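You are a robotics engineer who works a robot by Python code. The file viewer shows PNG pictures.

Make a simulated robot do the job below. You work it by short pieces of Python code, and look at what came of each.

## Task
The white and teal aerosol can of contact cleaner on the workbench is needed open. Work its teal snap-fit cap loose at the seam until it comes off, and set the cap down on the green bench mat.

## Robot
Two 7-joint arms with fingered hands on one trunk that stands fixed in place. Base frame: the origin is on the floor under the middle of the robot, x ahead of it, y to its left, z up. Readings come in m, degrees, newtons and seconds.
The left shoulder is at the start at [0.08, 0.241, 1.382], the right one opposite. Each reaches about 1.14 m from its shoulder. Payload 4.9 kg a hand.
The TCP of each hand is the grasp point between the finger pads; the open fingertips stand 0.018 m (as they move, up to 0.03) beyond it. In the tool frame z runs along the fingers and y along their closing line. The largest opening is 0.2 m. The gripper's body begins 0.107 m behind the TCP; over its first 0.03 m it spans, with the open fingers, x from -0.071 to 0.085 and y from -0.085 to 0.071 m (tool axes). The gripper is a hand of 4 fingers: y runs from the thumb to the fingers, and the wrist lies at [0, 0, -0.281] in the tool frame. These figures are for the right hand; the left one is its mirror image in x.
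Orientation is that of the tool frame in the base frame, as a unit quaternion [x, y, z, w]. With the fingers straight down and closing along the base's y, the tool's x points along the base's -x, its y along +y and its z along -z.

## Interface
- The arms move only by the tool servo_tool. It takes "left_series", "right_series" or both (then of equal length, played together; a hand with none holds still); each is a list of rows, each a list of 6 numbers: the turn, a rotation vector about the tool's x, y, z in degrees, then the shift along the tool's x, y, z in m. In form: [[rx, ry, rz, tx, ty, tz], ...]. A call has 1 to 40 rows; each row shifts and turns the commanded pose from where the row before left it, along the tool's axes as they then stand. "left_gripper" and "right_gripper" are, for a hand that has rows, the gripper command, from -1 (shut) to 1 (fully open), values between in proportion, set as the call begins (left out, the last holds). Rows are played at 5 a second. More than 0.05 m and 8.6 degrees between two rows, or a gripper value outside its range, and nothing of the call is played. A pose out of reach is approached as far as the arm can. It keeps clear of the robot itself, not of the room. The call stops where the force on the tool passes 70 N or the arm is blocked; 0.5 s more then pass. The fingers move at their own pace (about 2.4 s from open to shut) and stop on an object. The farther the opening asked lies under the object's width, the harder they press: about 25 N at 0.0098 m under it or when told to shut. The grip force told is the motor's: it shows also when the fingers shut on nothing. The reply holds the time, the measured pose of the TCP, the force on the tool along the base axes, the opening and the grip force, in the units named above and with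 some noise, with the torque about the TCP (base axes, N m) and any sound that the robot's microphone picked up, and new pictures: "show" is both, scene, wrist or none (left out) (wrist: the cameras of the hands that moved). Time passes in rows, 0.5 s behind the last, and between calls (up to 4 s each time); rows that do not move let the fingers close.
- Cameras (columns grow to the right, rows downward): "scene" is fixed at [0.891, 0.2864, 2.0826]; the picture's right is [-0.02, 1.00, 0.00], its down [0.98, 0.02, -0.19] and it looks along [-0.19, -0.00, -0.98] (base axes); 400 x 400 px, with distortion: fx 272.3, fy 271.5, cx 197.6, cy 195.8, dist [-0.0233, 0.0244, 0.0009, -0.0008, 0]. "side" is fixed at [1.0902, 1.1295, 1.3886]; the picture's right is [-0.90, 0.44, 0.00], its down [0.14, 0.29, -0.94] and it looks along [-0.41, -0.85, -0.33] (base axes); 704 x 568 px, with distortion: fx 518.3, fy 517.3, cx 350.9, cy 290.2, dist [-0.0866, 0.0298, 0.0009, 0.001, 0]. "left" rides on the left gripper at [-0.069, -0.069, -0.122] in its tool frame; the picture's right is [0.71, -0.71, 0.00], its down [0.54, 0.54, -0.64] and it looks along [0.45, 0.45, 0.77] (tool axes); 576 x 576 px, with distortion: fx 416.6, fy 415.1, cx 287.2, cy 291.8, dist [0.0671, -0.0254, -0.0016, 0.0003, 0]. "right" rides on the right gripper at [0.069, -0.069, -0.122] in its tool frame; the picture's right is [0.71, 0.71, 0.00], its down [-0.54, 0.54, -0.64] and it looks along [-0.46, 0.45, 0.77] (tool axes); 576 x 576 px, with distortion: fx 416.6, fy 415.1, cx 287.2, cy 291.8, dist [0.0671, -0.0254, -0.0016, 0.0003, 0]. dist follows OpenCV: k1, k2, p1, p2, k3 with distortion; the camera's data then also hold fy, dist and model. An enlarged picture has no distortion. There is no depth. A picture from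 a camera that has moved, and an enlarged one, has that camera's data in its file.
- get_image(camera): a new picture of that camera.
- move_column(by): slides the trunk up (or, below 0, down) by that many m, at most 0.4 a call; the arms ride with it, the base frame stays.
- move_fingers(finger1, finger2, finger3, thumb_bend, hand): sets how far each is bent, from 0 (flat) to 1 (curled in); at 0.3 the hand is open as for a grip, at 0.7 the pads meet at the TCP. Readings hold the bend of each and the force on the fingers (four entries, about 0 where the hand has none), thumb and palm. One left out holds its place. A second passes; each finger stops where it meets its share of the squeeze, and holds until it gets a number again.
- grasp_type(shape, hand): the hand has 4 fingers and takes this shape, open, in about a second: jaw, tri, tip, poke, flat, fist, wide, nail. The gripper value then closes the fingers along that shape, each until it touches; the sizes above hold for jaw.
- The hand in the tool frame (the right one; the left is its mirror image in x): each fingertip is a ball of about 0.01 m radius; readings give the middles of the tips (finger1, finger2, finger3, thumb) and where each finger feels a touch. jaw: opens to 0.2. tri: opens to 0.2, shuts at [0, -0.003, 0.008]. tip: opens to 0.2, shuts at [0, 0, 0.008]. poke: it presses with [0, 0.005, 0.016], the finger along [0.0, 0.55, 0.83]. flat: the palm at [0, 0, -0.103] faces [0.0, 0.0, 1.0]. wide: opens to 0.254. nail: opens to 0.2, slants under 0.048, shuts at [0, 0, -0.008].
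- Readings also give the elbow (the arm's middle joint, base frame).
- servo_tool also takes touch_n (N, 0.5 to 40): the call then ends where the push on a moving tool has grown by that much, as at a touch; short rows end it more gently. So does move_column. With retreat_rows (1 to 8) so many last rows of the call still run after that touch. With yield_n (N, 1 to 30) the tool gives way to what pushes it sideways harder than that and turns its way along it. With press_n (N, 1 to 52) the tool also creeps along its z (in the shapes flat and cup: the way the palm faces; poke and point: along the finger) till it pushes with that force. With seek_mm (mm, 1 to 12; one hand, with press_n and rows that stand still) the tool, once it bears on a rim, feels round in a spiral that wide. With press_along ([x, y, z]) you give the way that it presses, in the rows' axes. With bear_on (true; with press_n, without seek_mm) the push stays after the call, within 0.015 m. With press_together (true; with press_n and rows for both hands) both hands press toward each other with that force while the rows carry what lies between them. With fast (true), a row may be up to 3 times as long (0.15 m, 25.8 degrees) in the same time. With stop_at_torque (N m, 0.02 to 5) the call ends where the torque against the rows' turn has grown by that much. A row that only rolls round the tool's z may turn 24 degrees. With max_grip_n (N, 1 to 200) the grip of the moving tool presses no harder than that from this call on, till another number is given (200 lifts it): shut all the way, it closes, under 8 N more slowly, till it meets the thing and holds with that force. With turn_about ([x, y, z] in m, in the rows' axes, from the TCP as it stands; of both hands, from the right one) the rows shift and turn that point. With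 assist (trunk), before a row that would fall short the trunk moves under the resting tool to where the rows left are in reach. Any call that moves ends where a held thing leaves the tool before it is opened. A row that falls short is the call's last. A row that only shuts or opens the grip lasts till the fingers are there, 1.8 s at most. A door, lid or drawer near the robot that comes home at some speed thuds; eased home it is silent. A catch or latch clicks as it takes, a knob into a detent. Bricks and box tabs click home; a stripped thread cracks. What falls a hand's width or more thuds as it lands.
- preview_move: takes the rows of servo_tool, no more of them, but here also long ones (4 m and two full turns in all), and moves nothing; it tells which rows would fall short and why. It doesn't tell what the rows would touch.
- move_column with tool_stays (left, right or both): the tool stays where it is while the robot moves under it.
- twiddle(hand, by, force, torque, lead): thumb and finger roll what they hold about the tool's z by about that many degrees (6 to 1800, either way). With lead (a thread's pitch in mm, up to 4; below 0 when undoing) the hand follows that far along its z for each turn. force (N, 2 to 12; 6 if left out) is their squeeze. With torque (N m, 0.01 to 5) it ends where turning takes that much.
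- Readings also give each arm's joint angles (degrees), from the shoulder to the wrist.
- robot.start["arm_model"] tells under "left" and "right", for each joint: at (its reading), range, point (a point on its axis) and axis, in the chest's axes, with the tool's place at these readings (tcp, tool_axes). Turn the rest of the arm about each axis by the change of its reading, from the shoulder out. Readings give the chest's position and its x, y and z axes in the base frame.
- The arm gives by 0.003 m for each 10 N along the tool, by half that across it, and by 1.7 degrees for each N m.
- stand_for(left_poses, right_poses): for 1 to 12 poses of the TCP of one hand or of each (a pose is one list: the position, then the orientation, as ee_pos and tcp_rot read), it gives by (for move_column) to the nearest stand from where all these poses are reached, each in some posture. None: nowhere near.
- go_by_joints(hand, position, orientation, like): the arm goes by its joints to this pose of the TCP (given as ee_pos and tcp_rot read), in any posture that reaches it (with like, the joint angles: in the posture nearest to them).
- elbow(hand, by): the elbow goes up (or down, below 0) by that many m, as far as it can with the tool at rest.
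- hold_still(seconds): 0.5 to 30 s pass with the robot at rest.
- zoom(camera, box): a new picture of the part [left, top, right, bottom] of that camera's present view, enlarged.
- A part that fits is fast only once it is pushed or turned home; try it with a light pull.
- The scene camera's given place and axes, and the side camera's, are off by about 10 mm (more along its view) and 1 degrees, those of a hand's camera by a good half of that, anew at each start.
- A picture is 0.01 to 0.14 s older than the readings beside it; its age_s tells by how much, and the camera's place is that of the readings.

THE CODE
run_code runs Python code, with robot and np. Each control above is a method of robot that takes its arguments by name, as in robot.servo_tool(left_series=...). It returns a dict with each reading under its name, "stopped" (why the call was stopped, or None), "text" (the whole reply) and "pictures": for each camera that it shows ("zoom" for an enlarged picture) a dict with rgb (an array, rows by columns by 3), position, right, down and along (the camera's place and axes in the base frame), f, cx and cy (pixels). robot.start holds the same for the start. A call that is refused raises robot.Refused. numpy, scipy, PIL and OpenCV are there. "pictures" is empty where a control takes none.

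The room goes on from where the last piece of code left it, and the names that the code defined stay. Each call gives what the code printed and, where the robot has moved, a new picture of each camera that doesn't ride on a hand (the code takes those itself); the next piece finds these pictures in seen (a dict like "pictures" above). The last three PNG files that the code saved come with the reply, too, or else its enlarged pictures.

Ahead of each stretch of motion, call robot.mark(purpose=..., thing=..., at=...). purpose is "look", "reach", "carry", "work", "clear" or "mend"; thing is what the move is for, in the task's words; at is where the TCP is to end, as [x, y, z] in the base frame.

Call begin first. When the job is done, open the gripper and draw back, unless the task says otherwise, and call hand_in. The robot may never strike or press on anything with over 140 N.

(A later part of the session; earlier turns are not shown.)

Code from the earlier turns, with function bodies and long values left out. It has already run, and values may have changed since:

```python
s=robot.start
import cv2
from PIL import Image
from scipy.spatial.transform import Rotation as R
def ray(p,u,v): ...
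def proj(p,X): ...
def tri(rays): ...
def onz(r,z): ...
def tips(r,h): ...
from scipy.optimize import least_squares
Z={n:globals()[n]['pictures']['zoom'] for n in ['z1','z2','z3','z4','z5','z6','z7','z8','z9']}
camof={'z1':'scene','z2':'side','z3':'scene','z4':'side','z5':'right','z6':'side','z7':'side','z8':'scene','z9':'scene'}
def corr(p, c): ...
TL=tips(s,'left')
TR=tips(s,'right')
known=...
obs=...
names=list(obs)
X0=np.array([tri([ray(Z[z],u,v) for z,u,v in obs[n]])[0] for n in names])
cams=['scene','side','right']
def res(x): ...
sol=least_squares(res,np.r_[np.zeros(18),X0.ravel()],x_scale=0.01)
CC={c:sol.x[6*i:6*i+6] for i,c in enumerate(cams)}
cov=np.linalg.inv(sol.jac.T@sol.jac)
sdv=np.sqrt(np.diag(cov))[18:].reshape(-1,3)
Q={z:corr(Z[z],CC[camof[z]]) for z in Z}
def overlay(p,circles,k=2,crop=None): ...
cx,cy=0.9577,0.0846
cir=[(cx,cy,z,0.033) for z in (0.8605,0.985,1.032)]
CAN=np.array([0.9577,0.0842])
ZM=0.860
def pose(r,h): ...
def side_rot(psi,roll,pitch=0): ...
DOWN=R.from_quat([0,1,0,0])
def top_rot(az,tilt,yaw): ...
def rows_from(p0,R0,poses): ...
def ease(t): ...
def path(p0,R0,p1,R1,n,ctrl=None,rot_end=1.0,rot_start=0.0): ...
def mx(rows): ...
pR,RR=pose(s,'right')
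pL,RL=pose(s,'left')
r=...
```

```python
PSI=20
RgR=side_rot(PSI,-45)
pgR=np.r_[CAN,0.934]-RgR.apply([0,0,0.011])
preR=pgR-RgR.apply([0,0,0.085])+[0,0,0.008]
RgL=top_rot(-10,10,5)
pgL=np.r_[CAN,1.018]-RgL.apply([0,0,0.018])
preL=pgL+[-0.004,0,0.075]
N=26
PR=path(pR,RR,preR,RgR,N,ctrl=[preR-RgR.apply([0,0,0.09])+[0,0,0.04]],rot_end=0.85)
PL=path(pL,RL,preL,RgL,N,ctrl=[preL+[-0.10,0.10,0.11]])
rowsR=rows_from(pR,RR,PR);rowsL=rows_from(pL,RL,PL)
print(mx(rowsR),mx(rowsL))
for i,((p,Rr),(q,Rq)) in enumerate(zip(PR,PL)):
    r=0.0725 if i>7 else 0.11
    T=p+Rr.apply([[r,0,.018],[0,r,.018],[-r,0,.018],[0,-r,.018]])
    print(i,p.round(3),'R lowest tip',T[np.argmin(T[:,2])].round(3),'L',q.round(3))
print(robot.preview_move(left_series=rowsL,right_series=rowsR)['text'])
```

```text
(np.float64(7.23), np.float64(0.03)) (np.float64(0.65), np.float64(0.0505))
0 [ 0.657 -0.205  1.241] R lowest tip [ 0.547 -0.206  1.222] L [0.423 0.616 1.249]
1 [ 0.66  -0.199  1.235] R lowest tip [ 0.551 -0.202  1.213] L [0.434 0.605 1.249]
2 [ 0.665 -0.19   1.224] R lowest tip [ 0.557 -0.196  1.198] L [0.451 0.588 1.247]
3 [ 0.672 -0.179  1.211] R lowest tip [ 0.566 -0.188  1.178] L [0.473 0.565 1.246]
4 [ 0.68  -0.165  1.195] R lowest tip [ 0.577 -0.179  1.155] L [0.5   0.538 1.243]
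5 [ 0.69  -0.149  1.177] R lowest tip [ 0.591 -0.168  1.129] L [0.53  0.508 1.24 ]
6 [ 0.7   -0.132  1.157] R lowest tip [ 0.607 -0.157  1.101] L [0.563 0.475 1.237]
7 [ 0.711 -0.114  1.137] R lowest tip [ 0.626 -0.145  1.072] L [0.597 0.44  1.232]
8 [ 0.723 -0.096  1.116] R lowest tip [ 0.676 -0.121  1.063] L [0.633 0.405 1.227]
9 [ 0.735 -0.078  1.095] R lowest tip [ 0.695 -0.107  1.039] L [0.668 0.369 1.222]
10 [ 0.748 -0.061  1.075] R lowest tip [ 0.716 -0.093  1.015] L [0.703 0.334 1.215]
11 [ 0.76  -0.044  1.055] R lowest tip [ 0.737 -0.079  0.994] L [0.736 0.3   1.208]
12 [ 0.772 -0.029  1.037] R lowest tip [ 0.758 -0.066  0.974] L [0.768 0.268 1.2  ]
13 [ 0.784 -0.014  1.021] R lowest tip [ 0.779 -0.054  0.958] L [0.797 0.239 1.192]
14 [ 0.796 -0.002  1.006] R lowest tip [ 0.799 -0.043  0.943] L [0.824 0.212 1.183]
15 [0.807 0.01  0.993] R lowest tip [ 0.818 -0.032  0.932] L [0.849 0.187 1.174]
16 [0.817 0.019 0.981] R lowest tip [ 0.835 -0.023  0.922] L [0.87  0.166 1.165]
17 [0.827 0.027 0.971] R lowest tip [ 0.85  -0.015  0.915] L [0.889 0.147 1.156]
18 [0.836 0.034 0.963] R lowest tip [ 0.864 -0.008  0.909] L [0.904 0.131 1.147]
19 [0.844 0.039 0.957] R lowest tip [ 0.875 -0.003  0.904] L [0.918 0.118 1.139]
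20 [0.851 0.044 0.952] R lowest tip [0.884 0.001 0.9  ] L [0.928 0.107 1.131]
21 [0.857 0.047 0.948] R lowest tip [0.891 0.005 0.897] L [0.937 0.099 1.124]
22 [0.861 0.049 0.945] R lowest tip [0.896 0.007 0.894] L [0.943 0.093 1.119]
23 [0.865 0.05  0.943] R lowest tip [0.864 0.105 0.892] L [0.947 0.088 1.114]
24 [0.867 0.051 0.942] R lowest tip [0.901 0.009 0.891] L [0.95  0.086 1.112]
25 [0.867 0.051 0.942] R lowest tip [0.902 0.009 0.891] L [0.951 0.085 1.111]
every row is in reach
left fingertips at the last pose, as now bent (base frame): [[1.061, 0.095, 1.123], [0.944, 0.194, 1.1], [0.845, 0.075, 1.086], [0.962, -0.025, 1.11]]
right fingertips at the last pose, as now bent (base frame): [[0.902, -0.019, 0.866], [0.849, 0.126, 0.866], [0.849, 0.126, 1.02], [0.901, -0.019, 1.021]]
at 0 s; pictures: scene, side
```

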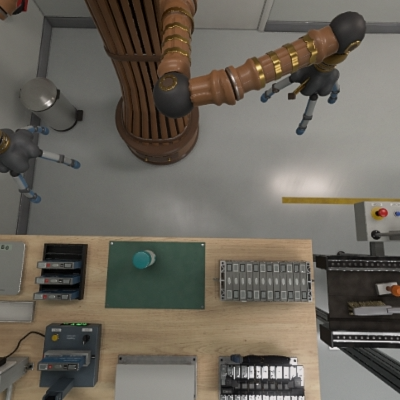

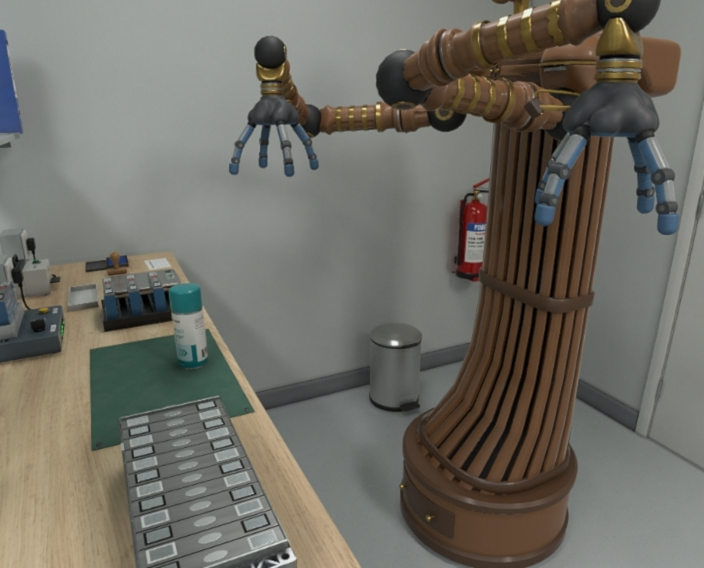

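```python
N=28
PR=path(pR,RR,preR,RgR,N,ctrl=[preR-RgR.apply([0,0,0.09])+[0,0,0.04]],rot_end=0.85)
PL=path(pL,RL,preL,RgL,N,ctrl=[preL+[-0.10,0.10,0.11]])
rowsR=rows_from(pR,RR,PR);rowsL=rows_from(pL,RL,PL)
print(mx(rowsR),mx(rowsL))
robot.mark(purpose='reach',thing='aerosol can of contact cleaner and its teal cap',at=[float(v) for v in preR])
r1=robot.servo_tool(left_series=rowsL,right_series=rowsR,left_gripper=-0.05,right_gripper=0.25,show='wrist')
print(r1['text'])
print(preR,RgR.as_quat(),preL,RgL.as_quat())
cir=[(CAN[0],CAN[1],z,rr) for z,rr in ((0.8615,.0325),(0.992,.0325),(1.033,.0318))]
overlay(corr(r1['pictures']['right'],CC['right']),cir,2).save('a.png')
overlay(r1['pictures']['left'],cir,2).save('b.png')
```

```text
(np.float64(6.72), np.float64(0.028)) (np.float64(0.61), np.float64(0.0469))
time_s: 7.0
left_ee_pos: [0.9519, 0.0847, 1.1123]
left_tcp_rot: [-0.043, 0.995, -0.017, 0.086]
left_wrist_force: [0.8, -0.6, 0.2]
left_wrist_torque: [0.02, 0.01, -0.01]
left_gripper_width: 0.0943
left_grasp_force: 0.1
left_shape: jaw
left_bend: [0.51, 0.51, 0.51, 0.51]
left_finger forces: [0.0, 0.1, 0.0, 0.1, 0.0, 0.1]
left_fingertips: [[-0.0572, 0.0009, 0.0078], [-0.0008, 0.0571, 0.0088], [0.0571, 0.0004, 0.0086], [0.0002, -0.0584, 0.0075]]
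left_joint angles: [-31.2, 88.3, 83.4, 44.0, -80.3, -83.6, 82.4]
left_elbow: [0.4816, 0.0446, 1.3748]
right_ee_pos: [0.868, 0.0483, 0.943]
right_tcp_rot: [-0.379, 0.597, -0.155, 0.69]
right_wrist_force: [-0.6, -0.1, -0.8]
right_wrist_torque: [0.02, 0.0, -0.03]
right_gripper_width: 0.1242
right_grasp_force: 0.0
right_shape: jaw
right_bend: [0.45, 0.45, 0.45, 0.45]
right_finger forces: [0.0, 0.0, 0.1, 0.1, 0.1, 0.0]
right_fingertips: [[0.0726, -0.0001, 0.0089], [-0.0001, 0.0724, 0.0083], [-0.072, -0.0002, 0.008], [0.0003, -0.0718, 0.0086]]
right_joint angles: [22.2, 65.5, -121.3, 81.4, -45.5, -59.8, -7.0]
right_elbow: [0.4605, -0.3576, 1.1781]
left joints allow a turn about the tool's z of: [260.0, -80.0]
right joints allow a turn about the tool's z of: [360.0, -180.0]
trunk travel left (down, up): [-0.4, 0.44]
chest position: [0.0079, -0.0011, 1.3823]
chest axes: [[1.0, 0.0, -0.0058], [0.0, 1.0, 0.001], [0.0058, -0.001, 1.0]]
[0.86748951 0.05136607 0.942     ] [-0.3799282   0.59636781 -0.15304592  0.69034553] [0.95062182 0.08474277 1.11072654] [-0.0434534   0.99524654 -0.01886396  0.0850898 ]
at 7 s; pictures: scene, side, a.png, b.png
```

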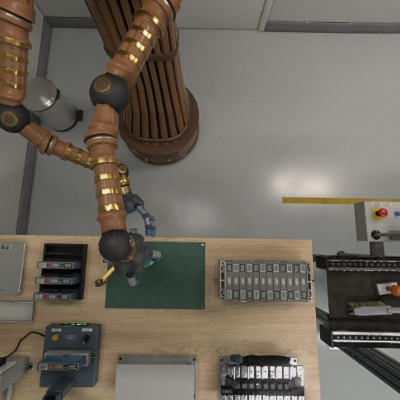

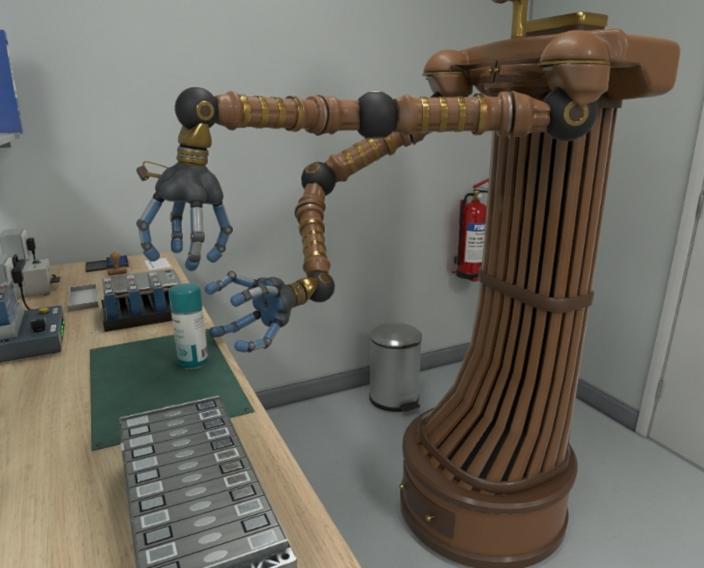

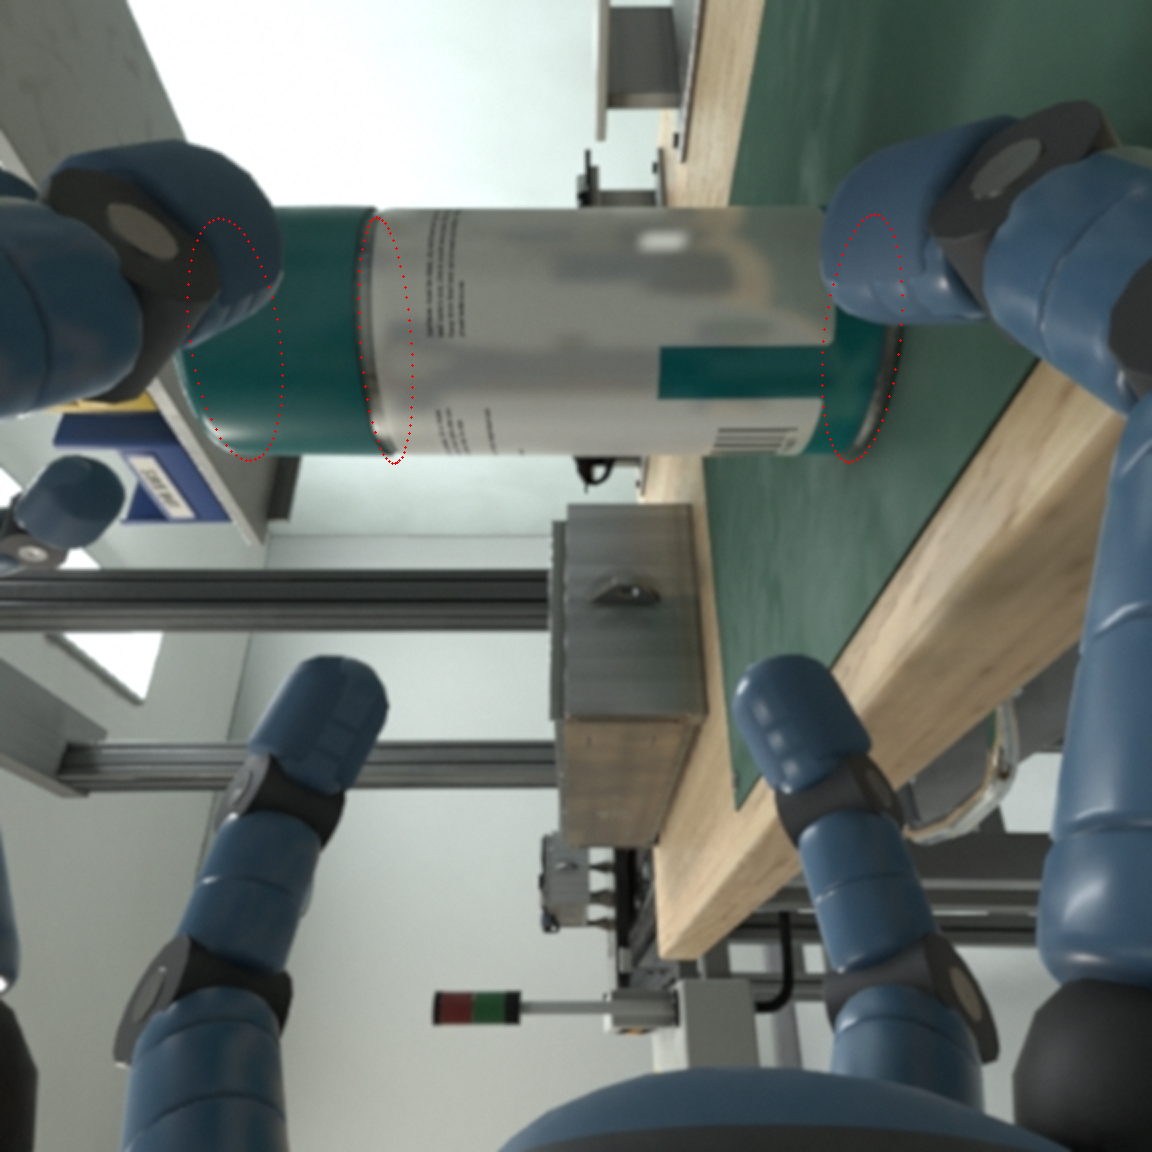

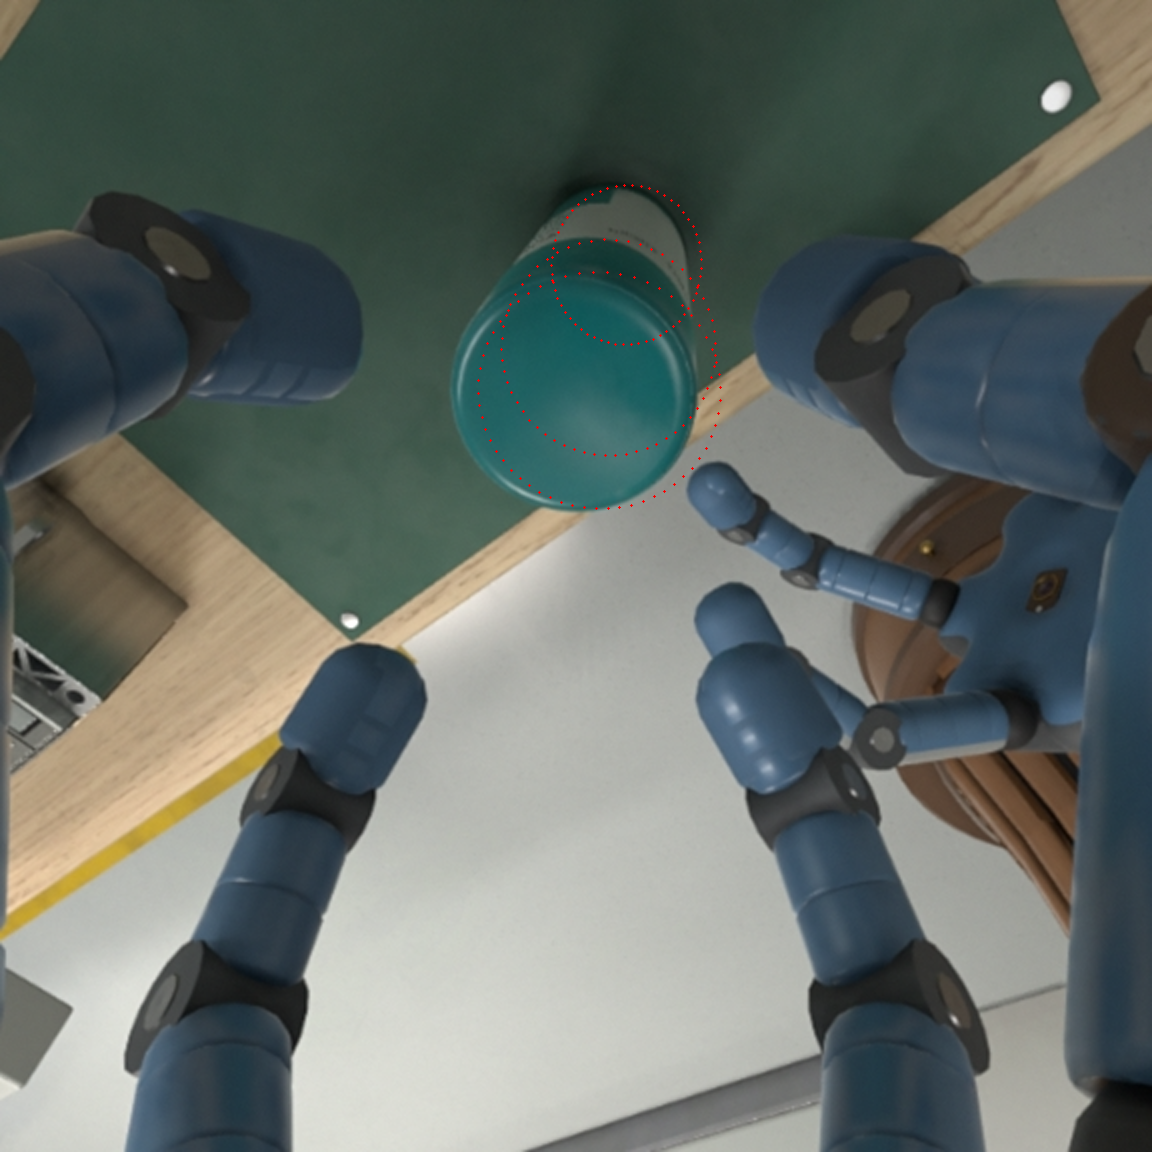

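```python
za=robot.zoom(camera='side',box=[160,240,320,375])
zb=robot.zoom(camera='side',box=[110,150,270,290])
Image.fromarray(za['pictures']['zoom']['rgb']).resize((1408,1140),Image.BICUBIC).save('a.png')
Image.fromarray(zb['pictures']['zoom']['rgb']).resize((1408,1140),Image.BICUBIC).save('b.png')
Qa=corr(za['pictures']['zoom'],CC['side']);Qb=corr(zb['pictures']['zoom'],CC['side'])
print('R tips',(proj(Qa,tips(r1,'right'))*2).round())
print('L tips',(proj(Qb,tips(r1,'left'))*2).round())
Pm=dict(zip(names,sol.x[18:].reshape(-1,3)))
Lp=r1['pictures']['left']
for n in ('rv_nr','rv_nl','c_nr','c_nl'): print(n,(proj(Lp,Pm[n])*2+.5).round())
print('L tips in left',(proj(Lp,tips(r1,'left'))*2+.5).round())
print('R tips in left',(proj(Lp,tips(r1,'right'))*2+.5).round())
Rp=corr(r1['pictures']['right'],CC['right'])
print('R tips in right',(proj(Rp,tips(r1,'right'))*2+.5).round())
print('L tips in right',(proj(Rp,tips(r1,'left'))*2+.5).round())
for n in ('rv_nl','c_nl'): print(n,(proj(Rp,Pm[n])*2+.5).round())
```

```text
R tips [[484. 770.]
 [695. 880.]
 [665. 519.]
 [452. 428.]]
L tips [[425. 859.]
 [715. 932.]
 [883. 873.]
 [607. 803.]]
rv_nr [[1075.  104.]]
rv_nl [[365. 620.]]
c_nr [[1114.  102.]]
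c_nl [[367. 641.]]
L tips in left [[332. 342.]
 [401. 679.]
 [762. 683.]
 [847. 335.]]
R tips in left [[888. 280.]
 [730. 484.]
 [749. 604.]
 [965. 356.]]
R tips in right [[879. 253.]
 [777. 694.]
 [348. 695.]
 [232. 259.]]
L tips in right [[  14.  236.]
 [  89.  489.]
 [ -79.  513.]
 [-208.  137.]]
rv_nl [[735. 785.]]
c_nl [[738. 815.]]
at 7 s; pictures: a.png, b.png
```

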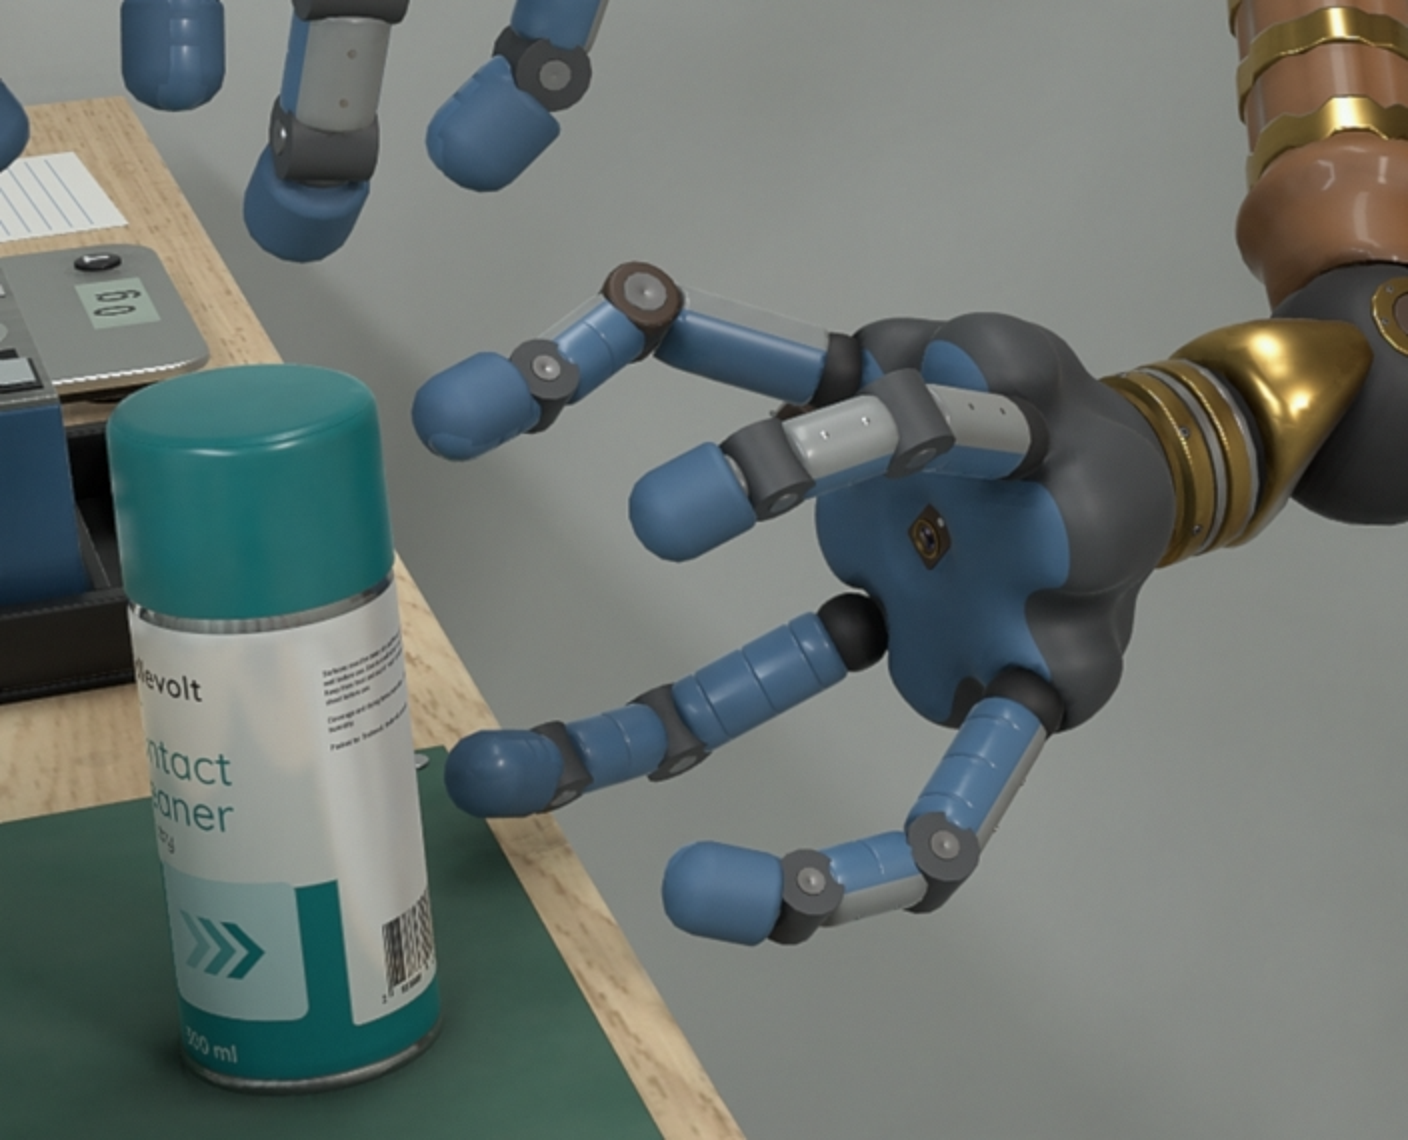

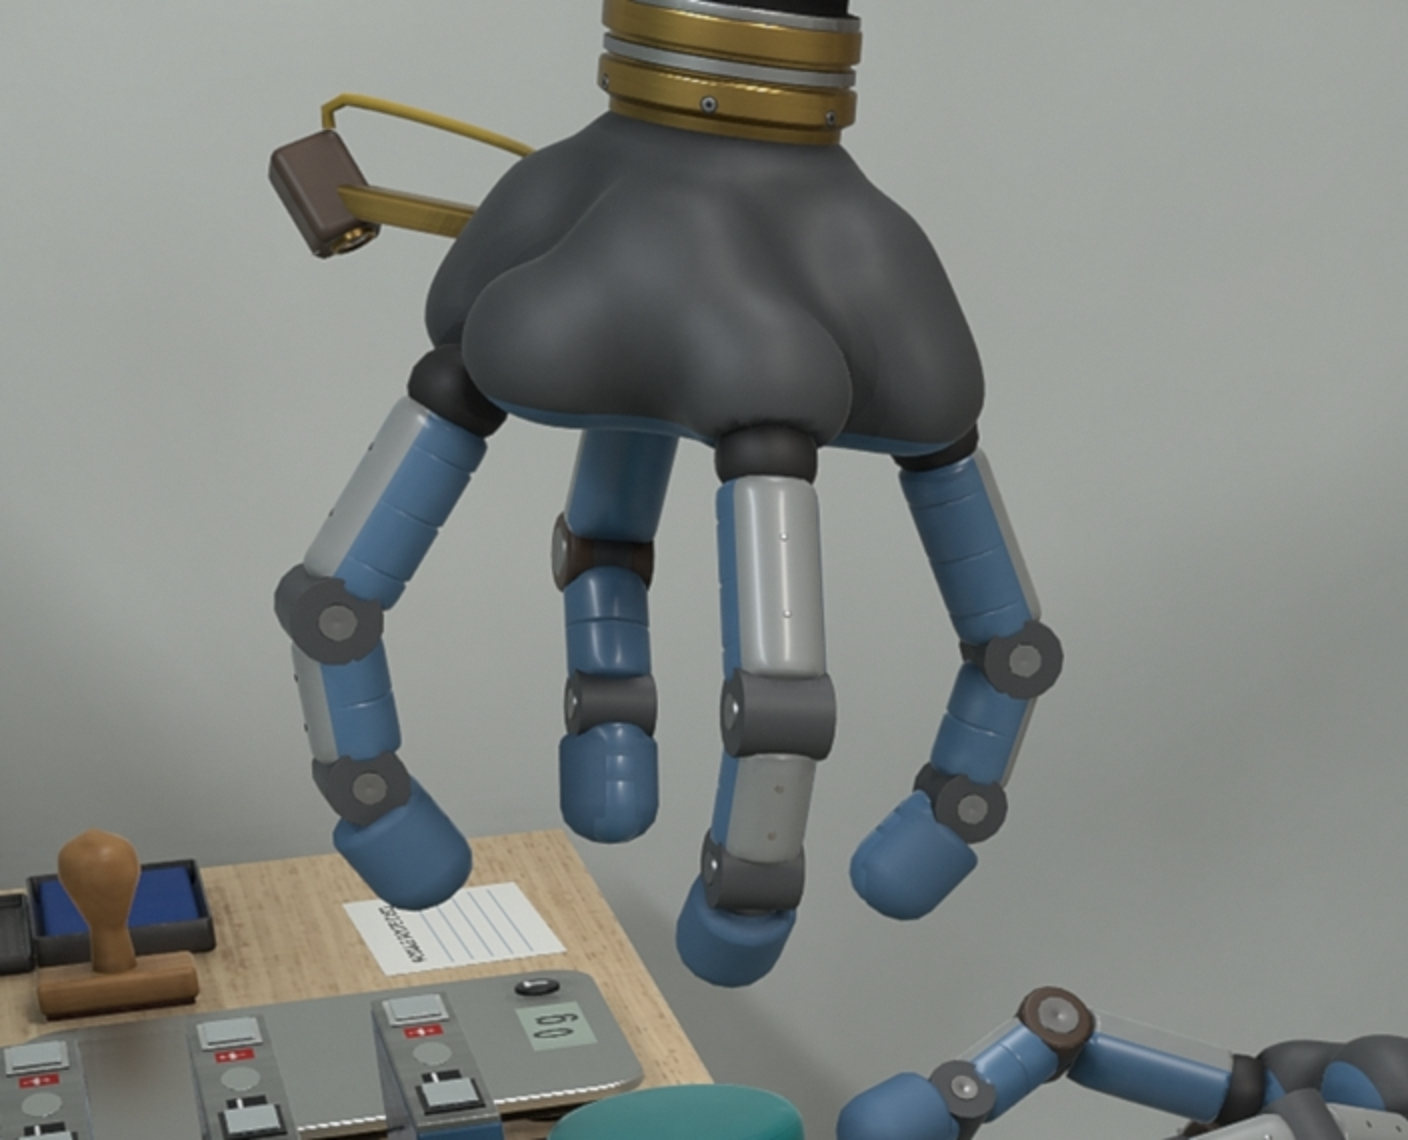

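```python
def hub(Qp,uv,r,h,axis,off):
    p,Rr=pose(r,h);o,d=ray(Qp,*uv);o=Rr.inv().apply(o-p);d=Rr.inv().apply(d)
    return (o+d*(off-o[axis])/d[axis]).round(4)
h=lambda u,v:(u/2-.25,v/2-.25)
print('left r=.057')
for uv in [(455,385),(336,622),(369,788),(1024,660),(972,808)]: print(hub(Qb,h(*uv),r1,'left',1,0.011 if uv[1]>400 else 0))
print('right r=.072 thumb, f2')
for uv in [(845,365),(645,291),(547,368),(1025,700),(945,845),(812,880)]: print(hub(Qa,h(*uv),r1,'right',0,-0.011 if uv[0] not in(845,1025) else 0))
print('right r=.11')
for uv in [(225,168),(163,287),(140,377),(542,275),(570,357)]: print(hub(Q['z6'],uv,s,'right',1,0.011 if uv[1]>200 else 0))
# refine with the two hand cameras
Z['R1']=r1['pictures']['right'];camof['R1']='right'
Z['L1']=r1['pictures']['left'];camof['L1']='left'
Z['za']=za['pictures']['zoom'];camof['za']='side';Z['zb']=zb['pictures']['zoom'];camof['zb']='side'
cams=['scene','side','right','left']
TL1=tips(r1,'left');TR1=tips(r1,'right')
known2=known+[('za',TR1[0],h(487,772),1.5),('za',TR1[1],h(704,888),1.5),('za',TR1[2],h(673,515),1.5),('za',TR1[3],h(456,418),1.5),
 ('zb',TL1[0],h(424,863),1.5),('zb',TL1[1],h(730,937),1.5),('zb',TL1[2],h(898,873),1.5),('zb',TL1[3],h(609,797),1.5),
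 ('L1',TR1[1],h(715,490),1.5),('L1',TR1[2],h(732,617),1.5),
 ('L1',(TL1[1]+TL1[2])/2,h(562,692),2),('R1',(TR1[1]+TR1[2])/2,h(561,700),2),('R1',TL1[1],h(85,495),2)]
obs2={k:list(v) for k,v in obs.items()}
obs2['rv_nr'].append(('L1',)+h(1056,96));obs2['rv_nl'].append(('L1',)+h(349.5,621));obs2['c_nr'].append(('L1',)+h(1100,98));obs2['c_nl'].append(('R1',)+h(738,811))
obs2['captop'].append(('L1',)+h(574,391))
def res2(x):
    C={c:x[6*i:6*i+6] for i,c in enumerate(cams)};P=x[24:].reshape(-1,3)
    Qq={z:corr(Z[z],C[camof[z]]) for z in Z}
    r=[]
    for z,X,uv,sg in known2: r+=list((proj(Qq[z],X)[0]-uv)/(sg*1.5))
    for n,X in zip(names,P):
        for z,u,v in obs2[n]: r+=list((proj(Qq[z],X)[0]-(u,v))/(0.9 if n!='captop' else 1.5))
    for c in cams:
        k=0.55 if c in('right','left') else 1
        r+=list(C[c][:3]/np.radians(0.7*k))+list(C[c][3:]/(np.array([.007,.007,.012])*k))
    zc=P[4:8,2];r+=list((zc-zc.mean())/0.0003)
    return np.array(r)
sol2=least_squares(res2,np.r_[sol.x[:18],np.zeros(6),sol.x[18:]],x_scale=0.01)
print(sol2.cost,np.round(sol2.fun,1))
CC={c:sol2.x[6*i:6*i+6] for i,c in enumerate(cams)}
for c in cams: print(c,np.degrees(CC[c][:3]).round(2),CC[c][3:].round(4))
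for n,X in zip(names,sol2.x[24:].reshape(-1,3)): print(n,X.round(4))
ct=sol2.x[-3:]
cir=[(ct[0],ct[1],z,rr) for z,rr in ((0.8615,.0325),(0.992,.0325),(1.033,.0318))]
overlay(corr(Z['R1'],CC['right']),cir,2,(100,100,1000,560)).save('a.png')
overlay(corr(Z['L1'],CC['left']),cir,2,(400,130,800,560)).save('b.png')
overlay(corr(Z['za'],CC['side']),cir,2,(50,320,520,1140)).save('c.png')
```

```text
left r=.057
[-0.0567  0.     -0.1096]
[-0.0826  0.011  -0.0529]
[-0.0731  0.011  -0.0126]
[ 0.0853  0.011  -0.0526]
[ 0.0754  0.011  -0.0126]
right r=.072 thumb, f2
[ 0.     -0.0584 -0.1136]
[-0.011  -0.0921 -0.059 ]
[-0.011  -0.0769 -0.0194]
[ 0.      0.0559 -0.1114]
[-0.011   0.0905 -0.0578]
[-0.011   0.0865 -0.0163]
right r=.11
[-0.0571  0.     -0.1077]
[-0.0926  0.011  -0.0568]
[-0.1063  0.011  -0.0174]
[ 0.0929  0.011  -0.0566]
[ 0.1063  0.011  -0.0176]
44.526736761817915 [-1.  -0.4 -0.3 -0.1  2.1  0.2  0.4 -0.5  2.2  0.4 -0.5 -0.  -0.  -0.
 -0.   1.5 -1.3  0.7  0.5 -0.7  0.  -0.8 -0.5  0.   1.6  0.2  0.5 -0.7
 -0.6 -2.  -0.2  0.7  0.4  2.1  2.  -0.6 -1.4 -1.  -1.8  0.1  0.9  1.5
  0.3 -1.   0.5 -2.3 -0.8 -0.8  0.  -0.3  0.4 -0.5  0.2 -1.1  0.8 -0.2
 -2.5  0.4  0.8  0.7 -0.   0.4 -0.5 -0.4  0.4 -0.1 -0.5  0.2 -0.   0.
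  0.   0.  -0.6  1.   0.3  0.1  0.5  0.1  0.2  0.1 -0.4  0.2  1.  -0.2
 -0.3 -0.4 -0.2  0.5  0.4  0.4  0.1 -0.1  0.9 -0.1 -0.4 -0.4  0.3  0.3
 -0.2 -0.   0.3 -0.2 -0.5  0.3  0.3  0.2  0.5 -0.7 -0.8  0.1 -1.6 -0.6
  0.1  1.4 -1.4  0.4  0.   0.3  0.7  0.9 -0.7  0.1  0.1  0.6  0.4 -0.6
 -2.  -0.4  0.5  0.9 -0.7 -0.6  0.5  0.8  0.7  1.2 -0.1  0.6 -0.   0.1
 -0.1 -0. ]
scene [-0.99  0.28  0.03] [0.0019 0.0052 0.0102]
side [-0.5   0.08  0.08] [ 0.0039  0.0026 -0.0075]
right [-0.77 -0.16  0.18] [ 0.0037 -0.0026 -0.004 ]
left [0.19 0.29 0.27] [ 0.0045 -0.0003  0.004 ]
rv_nr [ 0.8998 -0.0806  0.8629]
rv_nl [0.902  0.3163 0.862 ]
rv_fl [1.1585 0.316  0.8625]
rv_fr [ 1.1589 -0.0809  0.862 ]
c_nr [ 0.8895 -0.0926  0.8602]
c_nl [0.8907 0.328  0.8602]
c_fl [1.1695 0.3273 0.8601]
c_fr [ 1.1697 -0.0934  0.8602]
captop [0.9593 0.0829 1.035 ]
at 7 s; pictures: a.png, b.png, c.png
```

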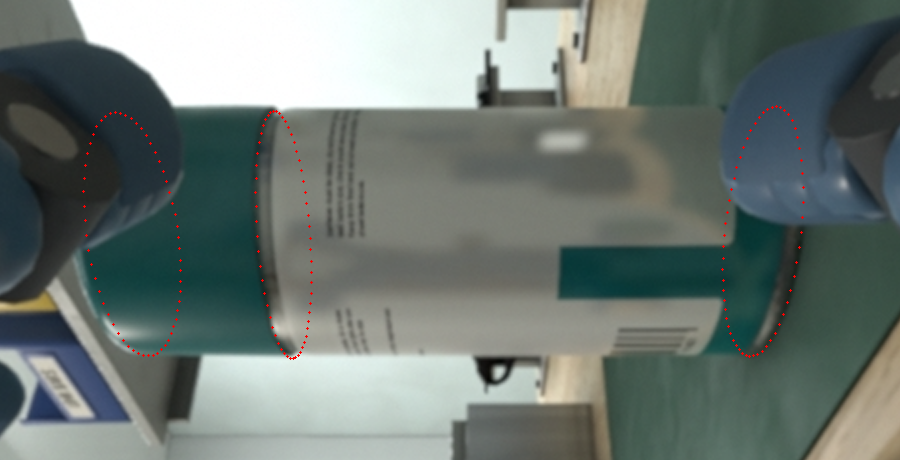

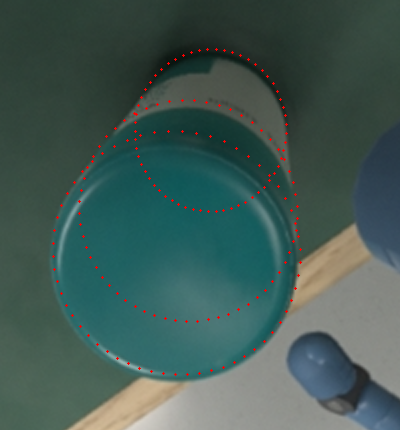

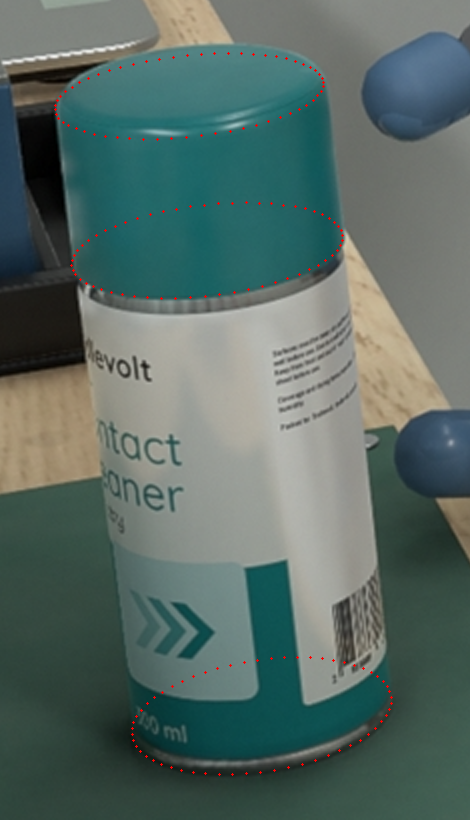

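```python
CAN=np.array([0.9592,0.0829])
def finger(r):
    rs=[.0425,.057,.072,.11]
    mid=(np.interp(r,rs,[.078,.084,.0905,.0928]),np.interp(r,rs,[-.050,-.053,-.057,-.0567]))
    di=(np.interp(r,rs,[.063,.074,.085,.1063]),np.interp(r,rs,[-.010,-.0126,-.016,-.0175]))
    return np.array([(0.057,-.108),mid,di,(r,.008)])
def spheres(p,Rr,r):
    F=finger(r);out=[]
    for d in ([1,0],[0,1],[-1,0],[0,-1]):
        d=np.array(d,float);t=np.array([-d[1],d[0],0])
        J=np.c_[F[:,:1]*d,F[:,1]]
        for k,(a,b) in enumerate(zip(J[:-1],J[1:])):
            for u in np.linspace(0,1,7): out.append(np.r_[a+(b-a)*u,0.0105 if k<2 else 0.0115])
        for j in J[1:3]:
            for sg in(-1,1): out.append(np.r_[j+sg*0.006*t,0.0105])
    o=np.array(out);return p+Rr.apply(o[:,:3]),o[:,3]
def gap(A,B): return (np.linalg.norm(A[0][:,None]-B[0][None],axis=2)-A[1][:,None]-B[1][None]).min()
def gap_tab(A):
    m=A[0][:,0]+A[1]>0.872
    return (A[0][m,2]-A[1][m]).min()-ZM if m.any() else 1
def gap_can(A,zt=1.037):
    rr=np.linalg.norm(A[0][:,:2]-CAN,axis=1)-0.0325;dz=A[0][:,2]-zt
    return (np.where(dz>0,np.hypot(np.maximum(rr,0),dz),rr)-A[1]).min()
for psi in (10,15):
  for pitch in (0,6,10,14):
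    for zc in (0.932,0.936,0.940):
        Rr=side_rot(psi,-45,pitch);p=np.r_[CAN,zc]-Rr.apply([0,0,.008])
        Ro,Rc=spheres(p,Rr,.0725),spheres(p,Rr,.061)
        Rl=top_rot(-5,9,psi);q=np.r_[CAN,1.019]-Rl.apply([0,0,.008])
        Lo,Lc=spheres(q,Rl,.053),spheres(q,Rl,.042)
        print(psi,pitch,zc,'table open/closed %.4f %.4f  can open %.4f | L open/closed vs R %.4f %.4f | Lcan %.4f'%(gap_tab(Ro),gap_tab(Rc),gap_can(Ro),gap(Lo,Rc),gap(Lc,Rc),gap_can(Lo)), 'tipz',(p+Rr.apply([[.061,0,.008],[-.061,0,.008]]))[:,2].round(3))
print('wrist dist',np.linalg.norm(q-Rl.apply([0,0,.281])-[0.081,0.24,1.383]))
```

```text
10 0 0.932 table open/closed -0.0068 -0.0034  can open 0.0073 | L open/closed vs R 0.0121 0.0133 | Lcan 0.0084 tipz [0.889 0.975]
10 0 0.936 table open/closed -0.0028 0.0006  can open 0.0073 | L open/closed vs R 0.0092 0.0104 | Lcan 0.0084 tipz [0.893 0.979]
10 0 0.94 table open/closed 0.0012 0.0046  can open 0.0073 | L open/closed vs R 0.0064 0.0077 | Lcan 0.0084 tipz [0.897 0.983]
10 6 0.932 table open/closed -0.0002 0.0035  can open 0.0075 | L open/closed vs R 0.0069 0.0083 | Lcan 0.0084 tipz [0.889 0.975]
10 6 0.936 table open/closed 0.0038 0.0075  can open 0.0075 | L open/closed vs R 0.0036 0.0051 | Lcan 0.0084 tipz [0.893 0.979]
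10 6 0.94 table open/closed 0.0078 0.0115  can open 0.0075 | L open/closed vs R 0.0006 0.0022 | Lcan 0.0084 tipz [0.897 0.983]
10 10 0.932 table open/closed 0.0021 0.0075  can open 0.0080 | L open/closed vs R 0.0040 0.0055 | Lcan 0.0084 tipz [0.89  0.974]
10 10 0.936 table open/closed 0.0061 0.0115  can open 0.0080 | L open/closed vs R 0.0005 0.0022 | Lcan 0.0084 tipz [0.894 0.978]
10 10 0.94 table open/closed 0.0101 0.0155  can open 0.0080 | L open/closed vs R -0.0028 -0.0010 | Lcan 0.0084 tipz [0.898 0.982]
10 14 0.932 table open/closed 0.0047 0.0098  can open 0.0087 | L open/closed vs R 0.0019 0.0035 | Lcan 0.0084 tipz [0.89  0.974]
10 14 0.936 table open/closed 0.0087 0.0138  can open 0.0087 | L open/closed vs R -0.0018 -0.0000 | Lcan 0.0084 tipz [0.894 0.978]
10 14 0.94 table open/closed 0.0127 0.0178  can open 0.0087 | L open/closed vs R -0.0055 -0.0034 | Lcan 0.0084 tipz [0.898 0.982]
15 0 0.932 table open/closed -0.0068 -0.0034  can open 0.0073 | L open/closed vs R 0.0116 0.0129 | Lcan 0.0084 tipz [0.889 0.975]
15 0 0.936 table open/closed -0.0028 0.0006  can open 0.0073 | L open/closed vs R 0.0087 0.0100 | Lcan 0.0084 tipz [0.893 0.979]
15 0 0.94 table open/closed 0.0012 0.0046  can open 0.0073 | L open/closed vs R 0.0060 0.0074 | Lcan 0.0084 tipz [0.897 0.983]
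15 6 0.932 table open/closed -0.0002 0.0035  can open 0.0075 | L open/closed vs R 0.0063 0.0078 | Lcan 0.0084 tipz [0.889 0.975]
15 6 0.936 table open/closed 0.0038 0.0075  can open 0.0075 | L open/closed vs R 0.0031 0.0047 | Lcan 0.0084 tipz [0.893 0.979]
15 6 0.94 table open/closed 0.0078 0.0115  can open 0.0075 | L open/closed vs R 0.0001 0.0018 | Lcan 0.0084 tipz [0.897 0.983]
15 10 0.932 table open/closed 0.0021 0.0075  can open 0.0080 | L open/closed vs R 0.0034 0.0051 | Lcan 0.0084 tipz [0.89  0.974]
15 10 0.936 table open/closed 0.0061 0.0115  can open 0.0080 | L open/closed vs R -0.0000 0.0017 | Lcan 0.0084 tipz [0.894 0.978]
15 10 0.94 table open/closed 0.0101 0.0155  can open 0.0080 | L open/closed vs R -0.0033 -0.0014 | Lcan 0.0084 tipz [0.898 0.982]
15 14 0.932 table open/closed 0.0047 0.0098  can open 0.0087 | L open/closed vs R 0.0013 0.0030 | Lcan 0.0084 tipz [0.89  0.974]
15 14 0.936 table open/closed 0.0087 0.0138  can open 0.0087 | L open/closed vs R -0.0025 -0.0005 | Lcan 0.0084 tipz [0.894 0.978]
15 14 0.94 table open/closed 0.0127 0.0178  can open 0.0087 | L open/closed vs R -0.0061 -0.0039 | Lcan 0.0084 tipz [0.898 0.982]
wrist dist 0.8507578874880009
at 7 s; pictures: none, as the robot has not moved
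```

```python
RgR=side_rot(20,-45,3);pgR=np.r_[CAN,0.9355]-RgR.apply([0,0,.008])
inR=pgR+[0,0,0.004]
print('right: table open',gap_tab(spheres(inR,RgR,.070)),'closed',gap_tab(spheres(pgR,RgR,.061)),'can',gap_can(spheres(inR,RgR,.070)))
Rc=spheres(pgR,RgR,.061)
for az in (0,10):
  for yaw in (10,15,20,25,30):
    Rl=top_rot(az,10,yaw);q=np.r_[CAN,1.019]-Rl.apply([0,0,.008])
    print(az,yaw,'gap %.4f %.4f'%(gap(spheres(q,Rl,.053),Rc),gap(spheres(q,Rl,.042),Rc)),'wrist %.3f'%np.linalg.norm(q-Rl.apply([0,0,.281])-[0.081,0.24,1.383]),(q+Rl.apply([[.042,0,.008],[0,.042,.008],[-.042,0,.008],[0,-.042,.008]]))[:,2].round(4))
p0,R0=pose(r1,'right')
PR=path(p0,R0,inR,RgR,9,ctrl=[inR-RgR.apply([0,0,0.05])],rot_end=0.6)
rowsR=rows_from(p0,R0,PR)
print([(round(gap_tab(spheres(p,Rr,.071)),4),round(gap_can(spheres(p,Rr,.070)),4)) for p,Rr in PR])
RgL=top_rot(10,10,20);pgL=np.r_[CAN,1.019]-RgL.apply([0,0,.008])
q0,Q0=pose(r1,'left')
rowsL=rows_from(q0,Q0,path(q0,Q0,pgL,RgL,9,rot_end=0.6))
print(robot.preview_move(right_series=rowsR,left_series=rowsL)['text'])
```

```text
right: table open 0.004843621080158345 closed 0.0034719518772560187 can 0.005565216414072701
0 10 gap 0.0051 0.0068 wrist 0.847 [1.0118 1.0177 1.0262 1.0203]
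0 15 gap 0.0076 0.0087 wrist 0.847 [1.012  1.0171 1.026  1.0209]
0 20 gap 0.0060 0.0075 wrist 0.847 [1.0121 1.0165 1.0259 1.0215]
0 25 gap 0.0025 0.0049 wrist 0.847 [1.0124 1.0159 1.0256 1.0221]
0 30 gap -0.0004 0.0028 wrist 0.847 [1.0127 1.0154 1.0253 1.0226]
10 10 gap 0.0036 0.0057 wrist 0.849 [1.0117 1.019  1.0263 1.019 ]
10 15 gap 0.0063 0.0077 wrist 0.849 [1.0117 1.0184 1.0263 1.0196]
10 20 gap 0.0071 0.0083 wrist 0.849 [1.0118 1.0177 1.0262 1.0203]
10 25 gap 0.0037 0.0058 wrist 0.849 [1.012  1.0171 1.026  1.0209]
10 30 gap 0.0008 0.0037 wrist 0.849 [1.0121 1.0165 1.0259 1.0215]
[(np.float64(0.0088), np.float64(0.055)), (np.float64(0.0088), np.float64(0.0482)), (np.float64(0.0088), np.float64(0.0386)), (np.float64(0.0064), np.float64(0.0279)), (np.float64(0.0063), np.float64(0.0178)), (np.float64(0.0058), np.float64(0.0103)), (np.float64(0.0052), np.float64(0.0064)), (np.float64(0.0047), np.float64(0.0055)), (np.float64(0.0046), np.float64(0.0056))]
every row is in reach
left fingertips at the last pose, as now bent (base frame): [[1.012, 0.103, 1.029], [0.939, 0.137, 1.018], [0.906, 0.064, 1.01], [0.979, 0.029, 1.022]]
right fingertips at the last pose, as now bent (base frame): [[0.974, 0.037, 0.889], [0.939, 0.133, 0.889], [0.944, 0.134, 0.99], [0.979, 0.039, 0.99]]
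at 7 s; pictures: scene, side
```

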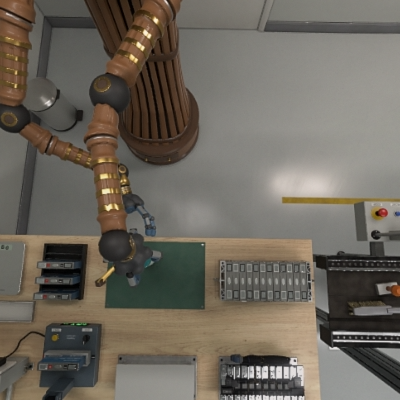

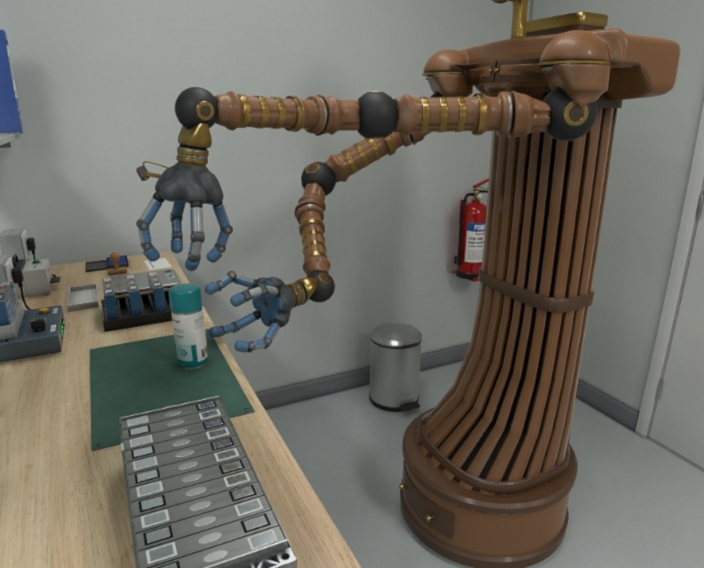

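```python
robot.mark(purpose='reach',thing='aerosol can of contact cleaner',at=[float(v) for v in inR])
r2=robot.servo_tool(right_series=rowsR,right_gripper=0.21,show='wrist')
def brief(r):
    print('t',r['time_s'],'stopped',r['stopped'])
    for l in r['text'].split('\n'):
        if not any(k in l for k in('joint','elbow','trunk','chest','shape','time_s')): print('  ',l)
brief(r2);print(inR,RgR.as_quat())
cir=[(CAN[0],CAN[1],z,rr) for z,rr in ((0.8615,.0325),(0.992,.0325),(1.033,.0318))]
overlay(corr(r2['pictures']['right'],CC['right']),cir,2).save('a.png')
Image.fromarray(robot.get_image(camera='left')['pictures']['left']['rgb']).resize((1152,1152),Image.BICUBIC).save('b.png')
Image.fromarray(robot.zoom(camera='side',box=[130,265,280,390])['pictures']['zoom']['rgb']).save('c.png')
```

```text
t 9.4 stopped None
   left_ee_pos: [0.952, 0.0861, 1.1137]
   left_tcp_rot: [-0.044, 0.995, -0.017, 0.086]
   left_wrist_force: [0.5, 0.5, -1.0]
   left_wrist_torque: [-0.01, -0.02, 0.01]
   left_gripper_width: 0.0943
   left_grasp_force: 0.0
   left_bend: [0.51, 0.51, 0.51, 0.51]
   left_finger forces: [0.0, 0.0, 0.1, 0.0, 0.0, 0.0]
   left_fingertips: [[-0.0572, 0.0009, 0.0078], [-0.0008, 0.0571, 0.0088], [0.0571, 0.0004, 0.0086], [0.0002, -0.0584, 0.0075]]
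   right_ee_pos: [0.9533, 0.0841, 0.9394]
   right_tcp_rot: [-0.389, 0.612, -0.146, 0.673]
   right_wrist_force: [0.3, 0.1, 0.0]
   right_wrist_torque: [-0.01, 0.02, -0.02]
   right_gripper_width: 0.1206
   right_grasp_force: 0.2
   right_bend: [0.46, 0.46, 0.46, 0.46]
   right_finger forces: [0.1, 0.0, 0.0, 0.0, 0.0, 0.0]
   right_fingertips: [[0.0697, -0.0003, 0.0079], [-0.0006, 0.0698, 0.0078], [-0.0699, 0.0001, 0.0074], [-0.0002, -0.0704, 0.0081]]
[0.95169276 0.08016759 0.93991869] [-0.38974337  0.61177454 -0.1489872   0.67203782]
at 9 s; pictures: scene, side, a.png, b.png, c.png
```

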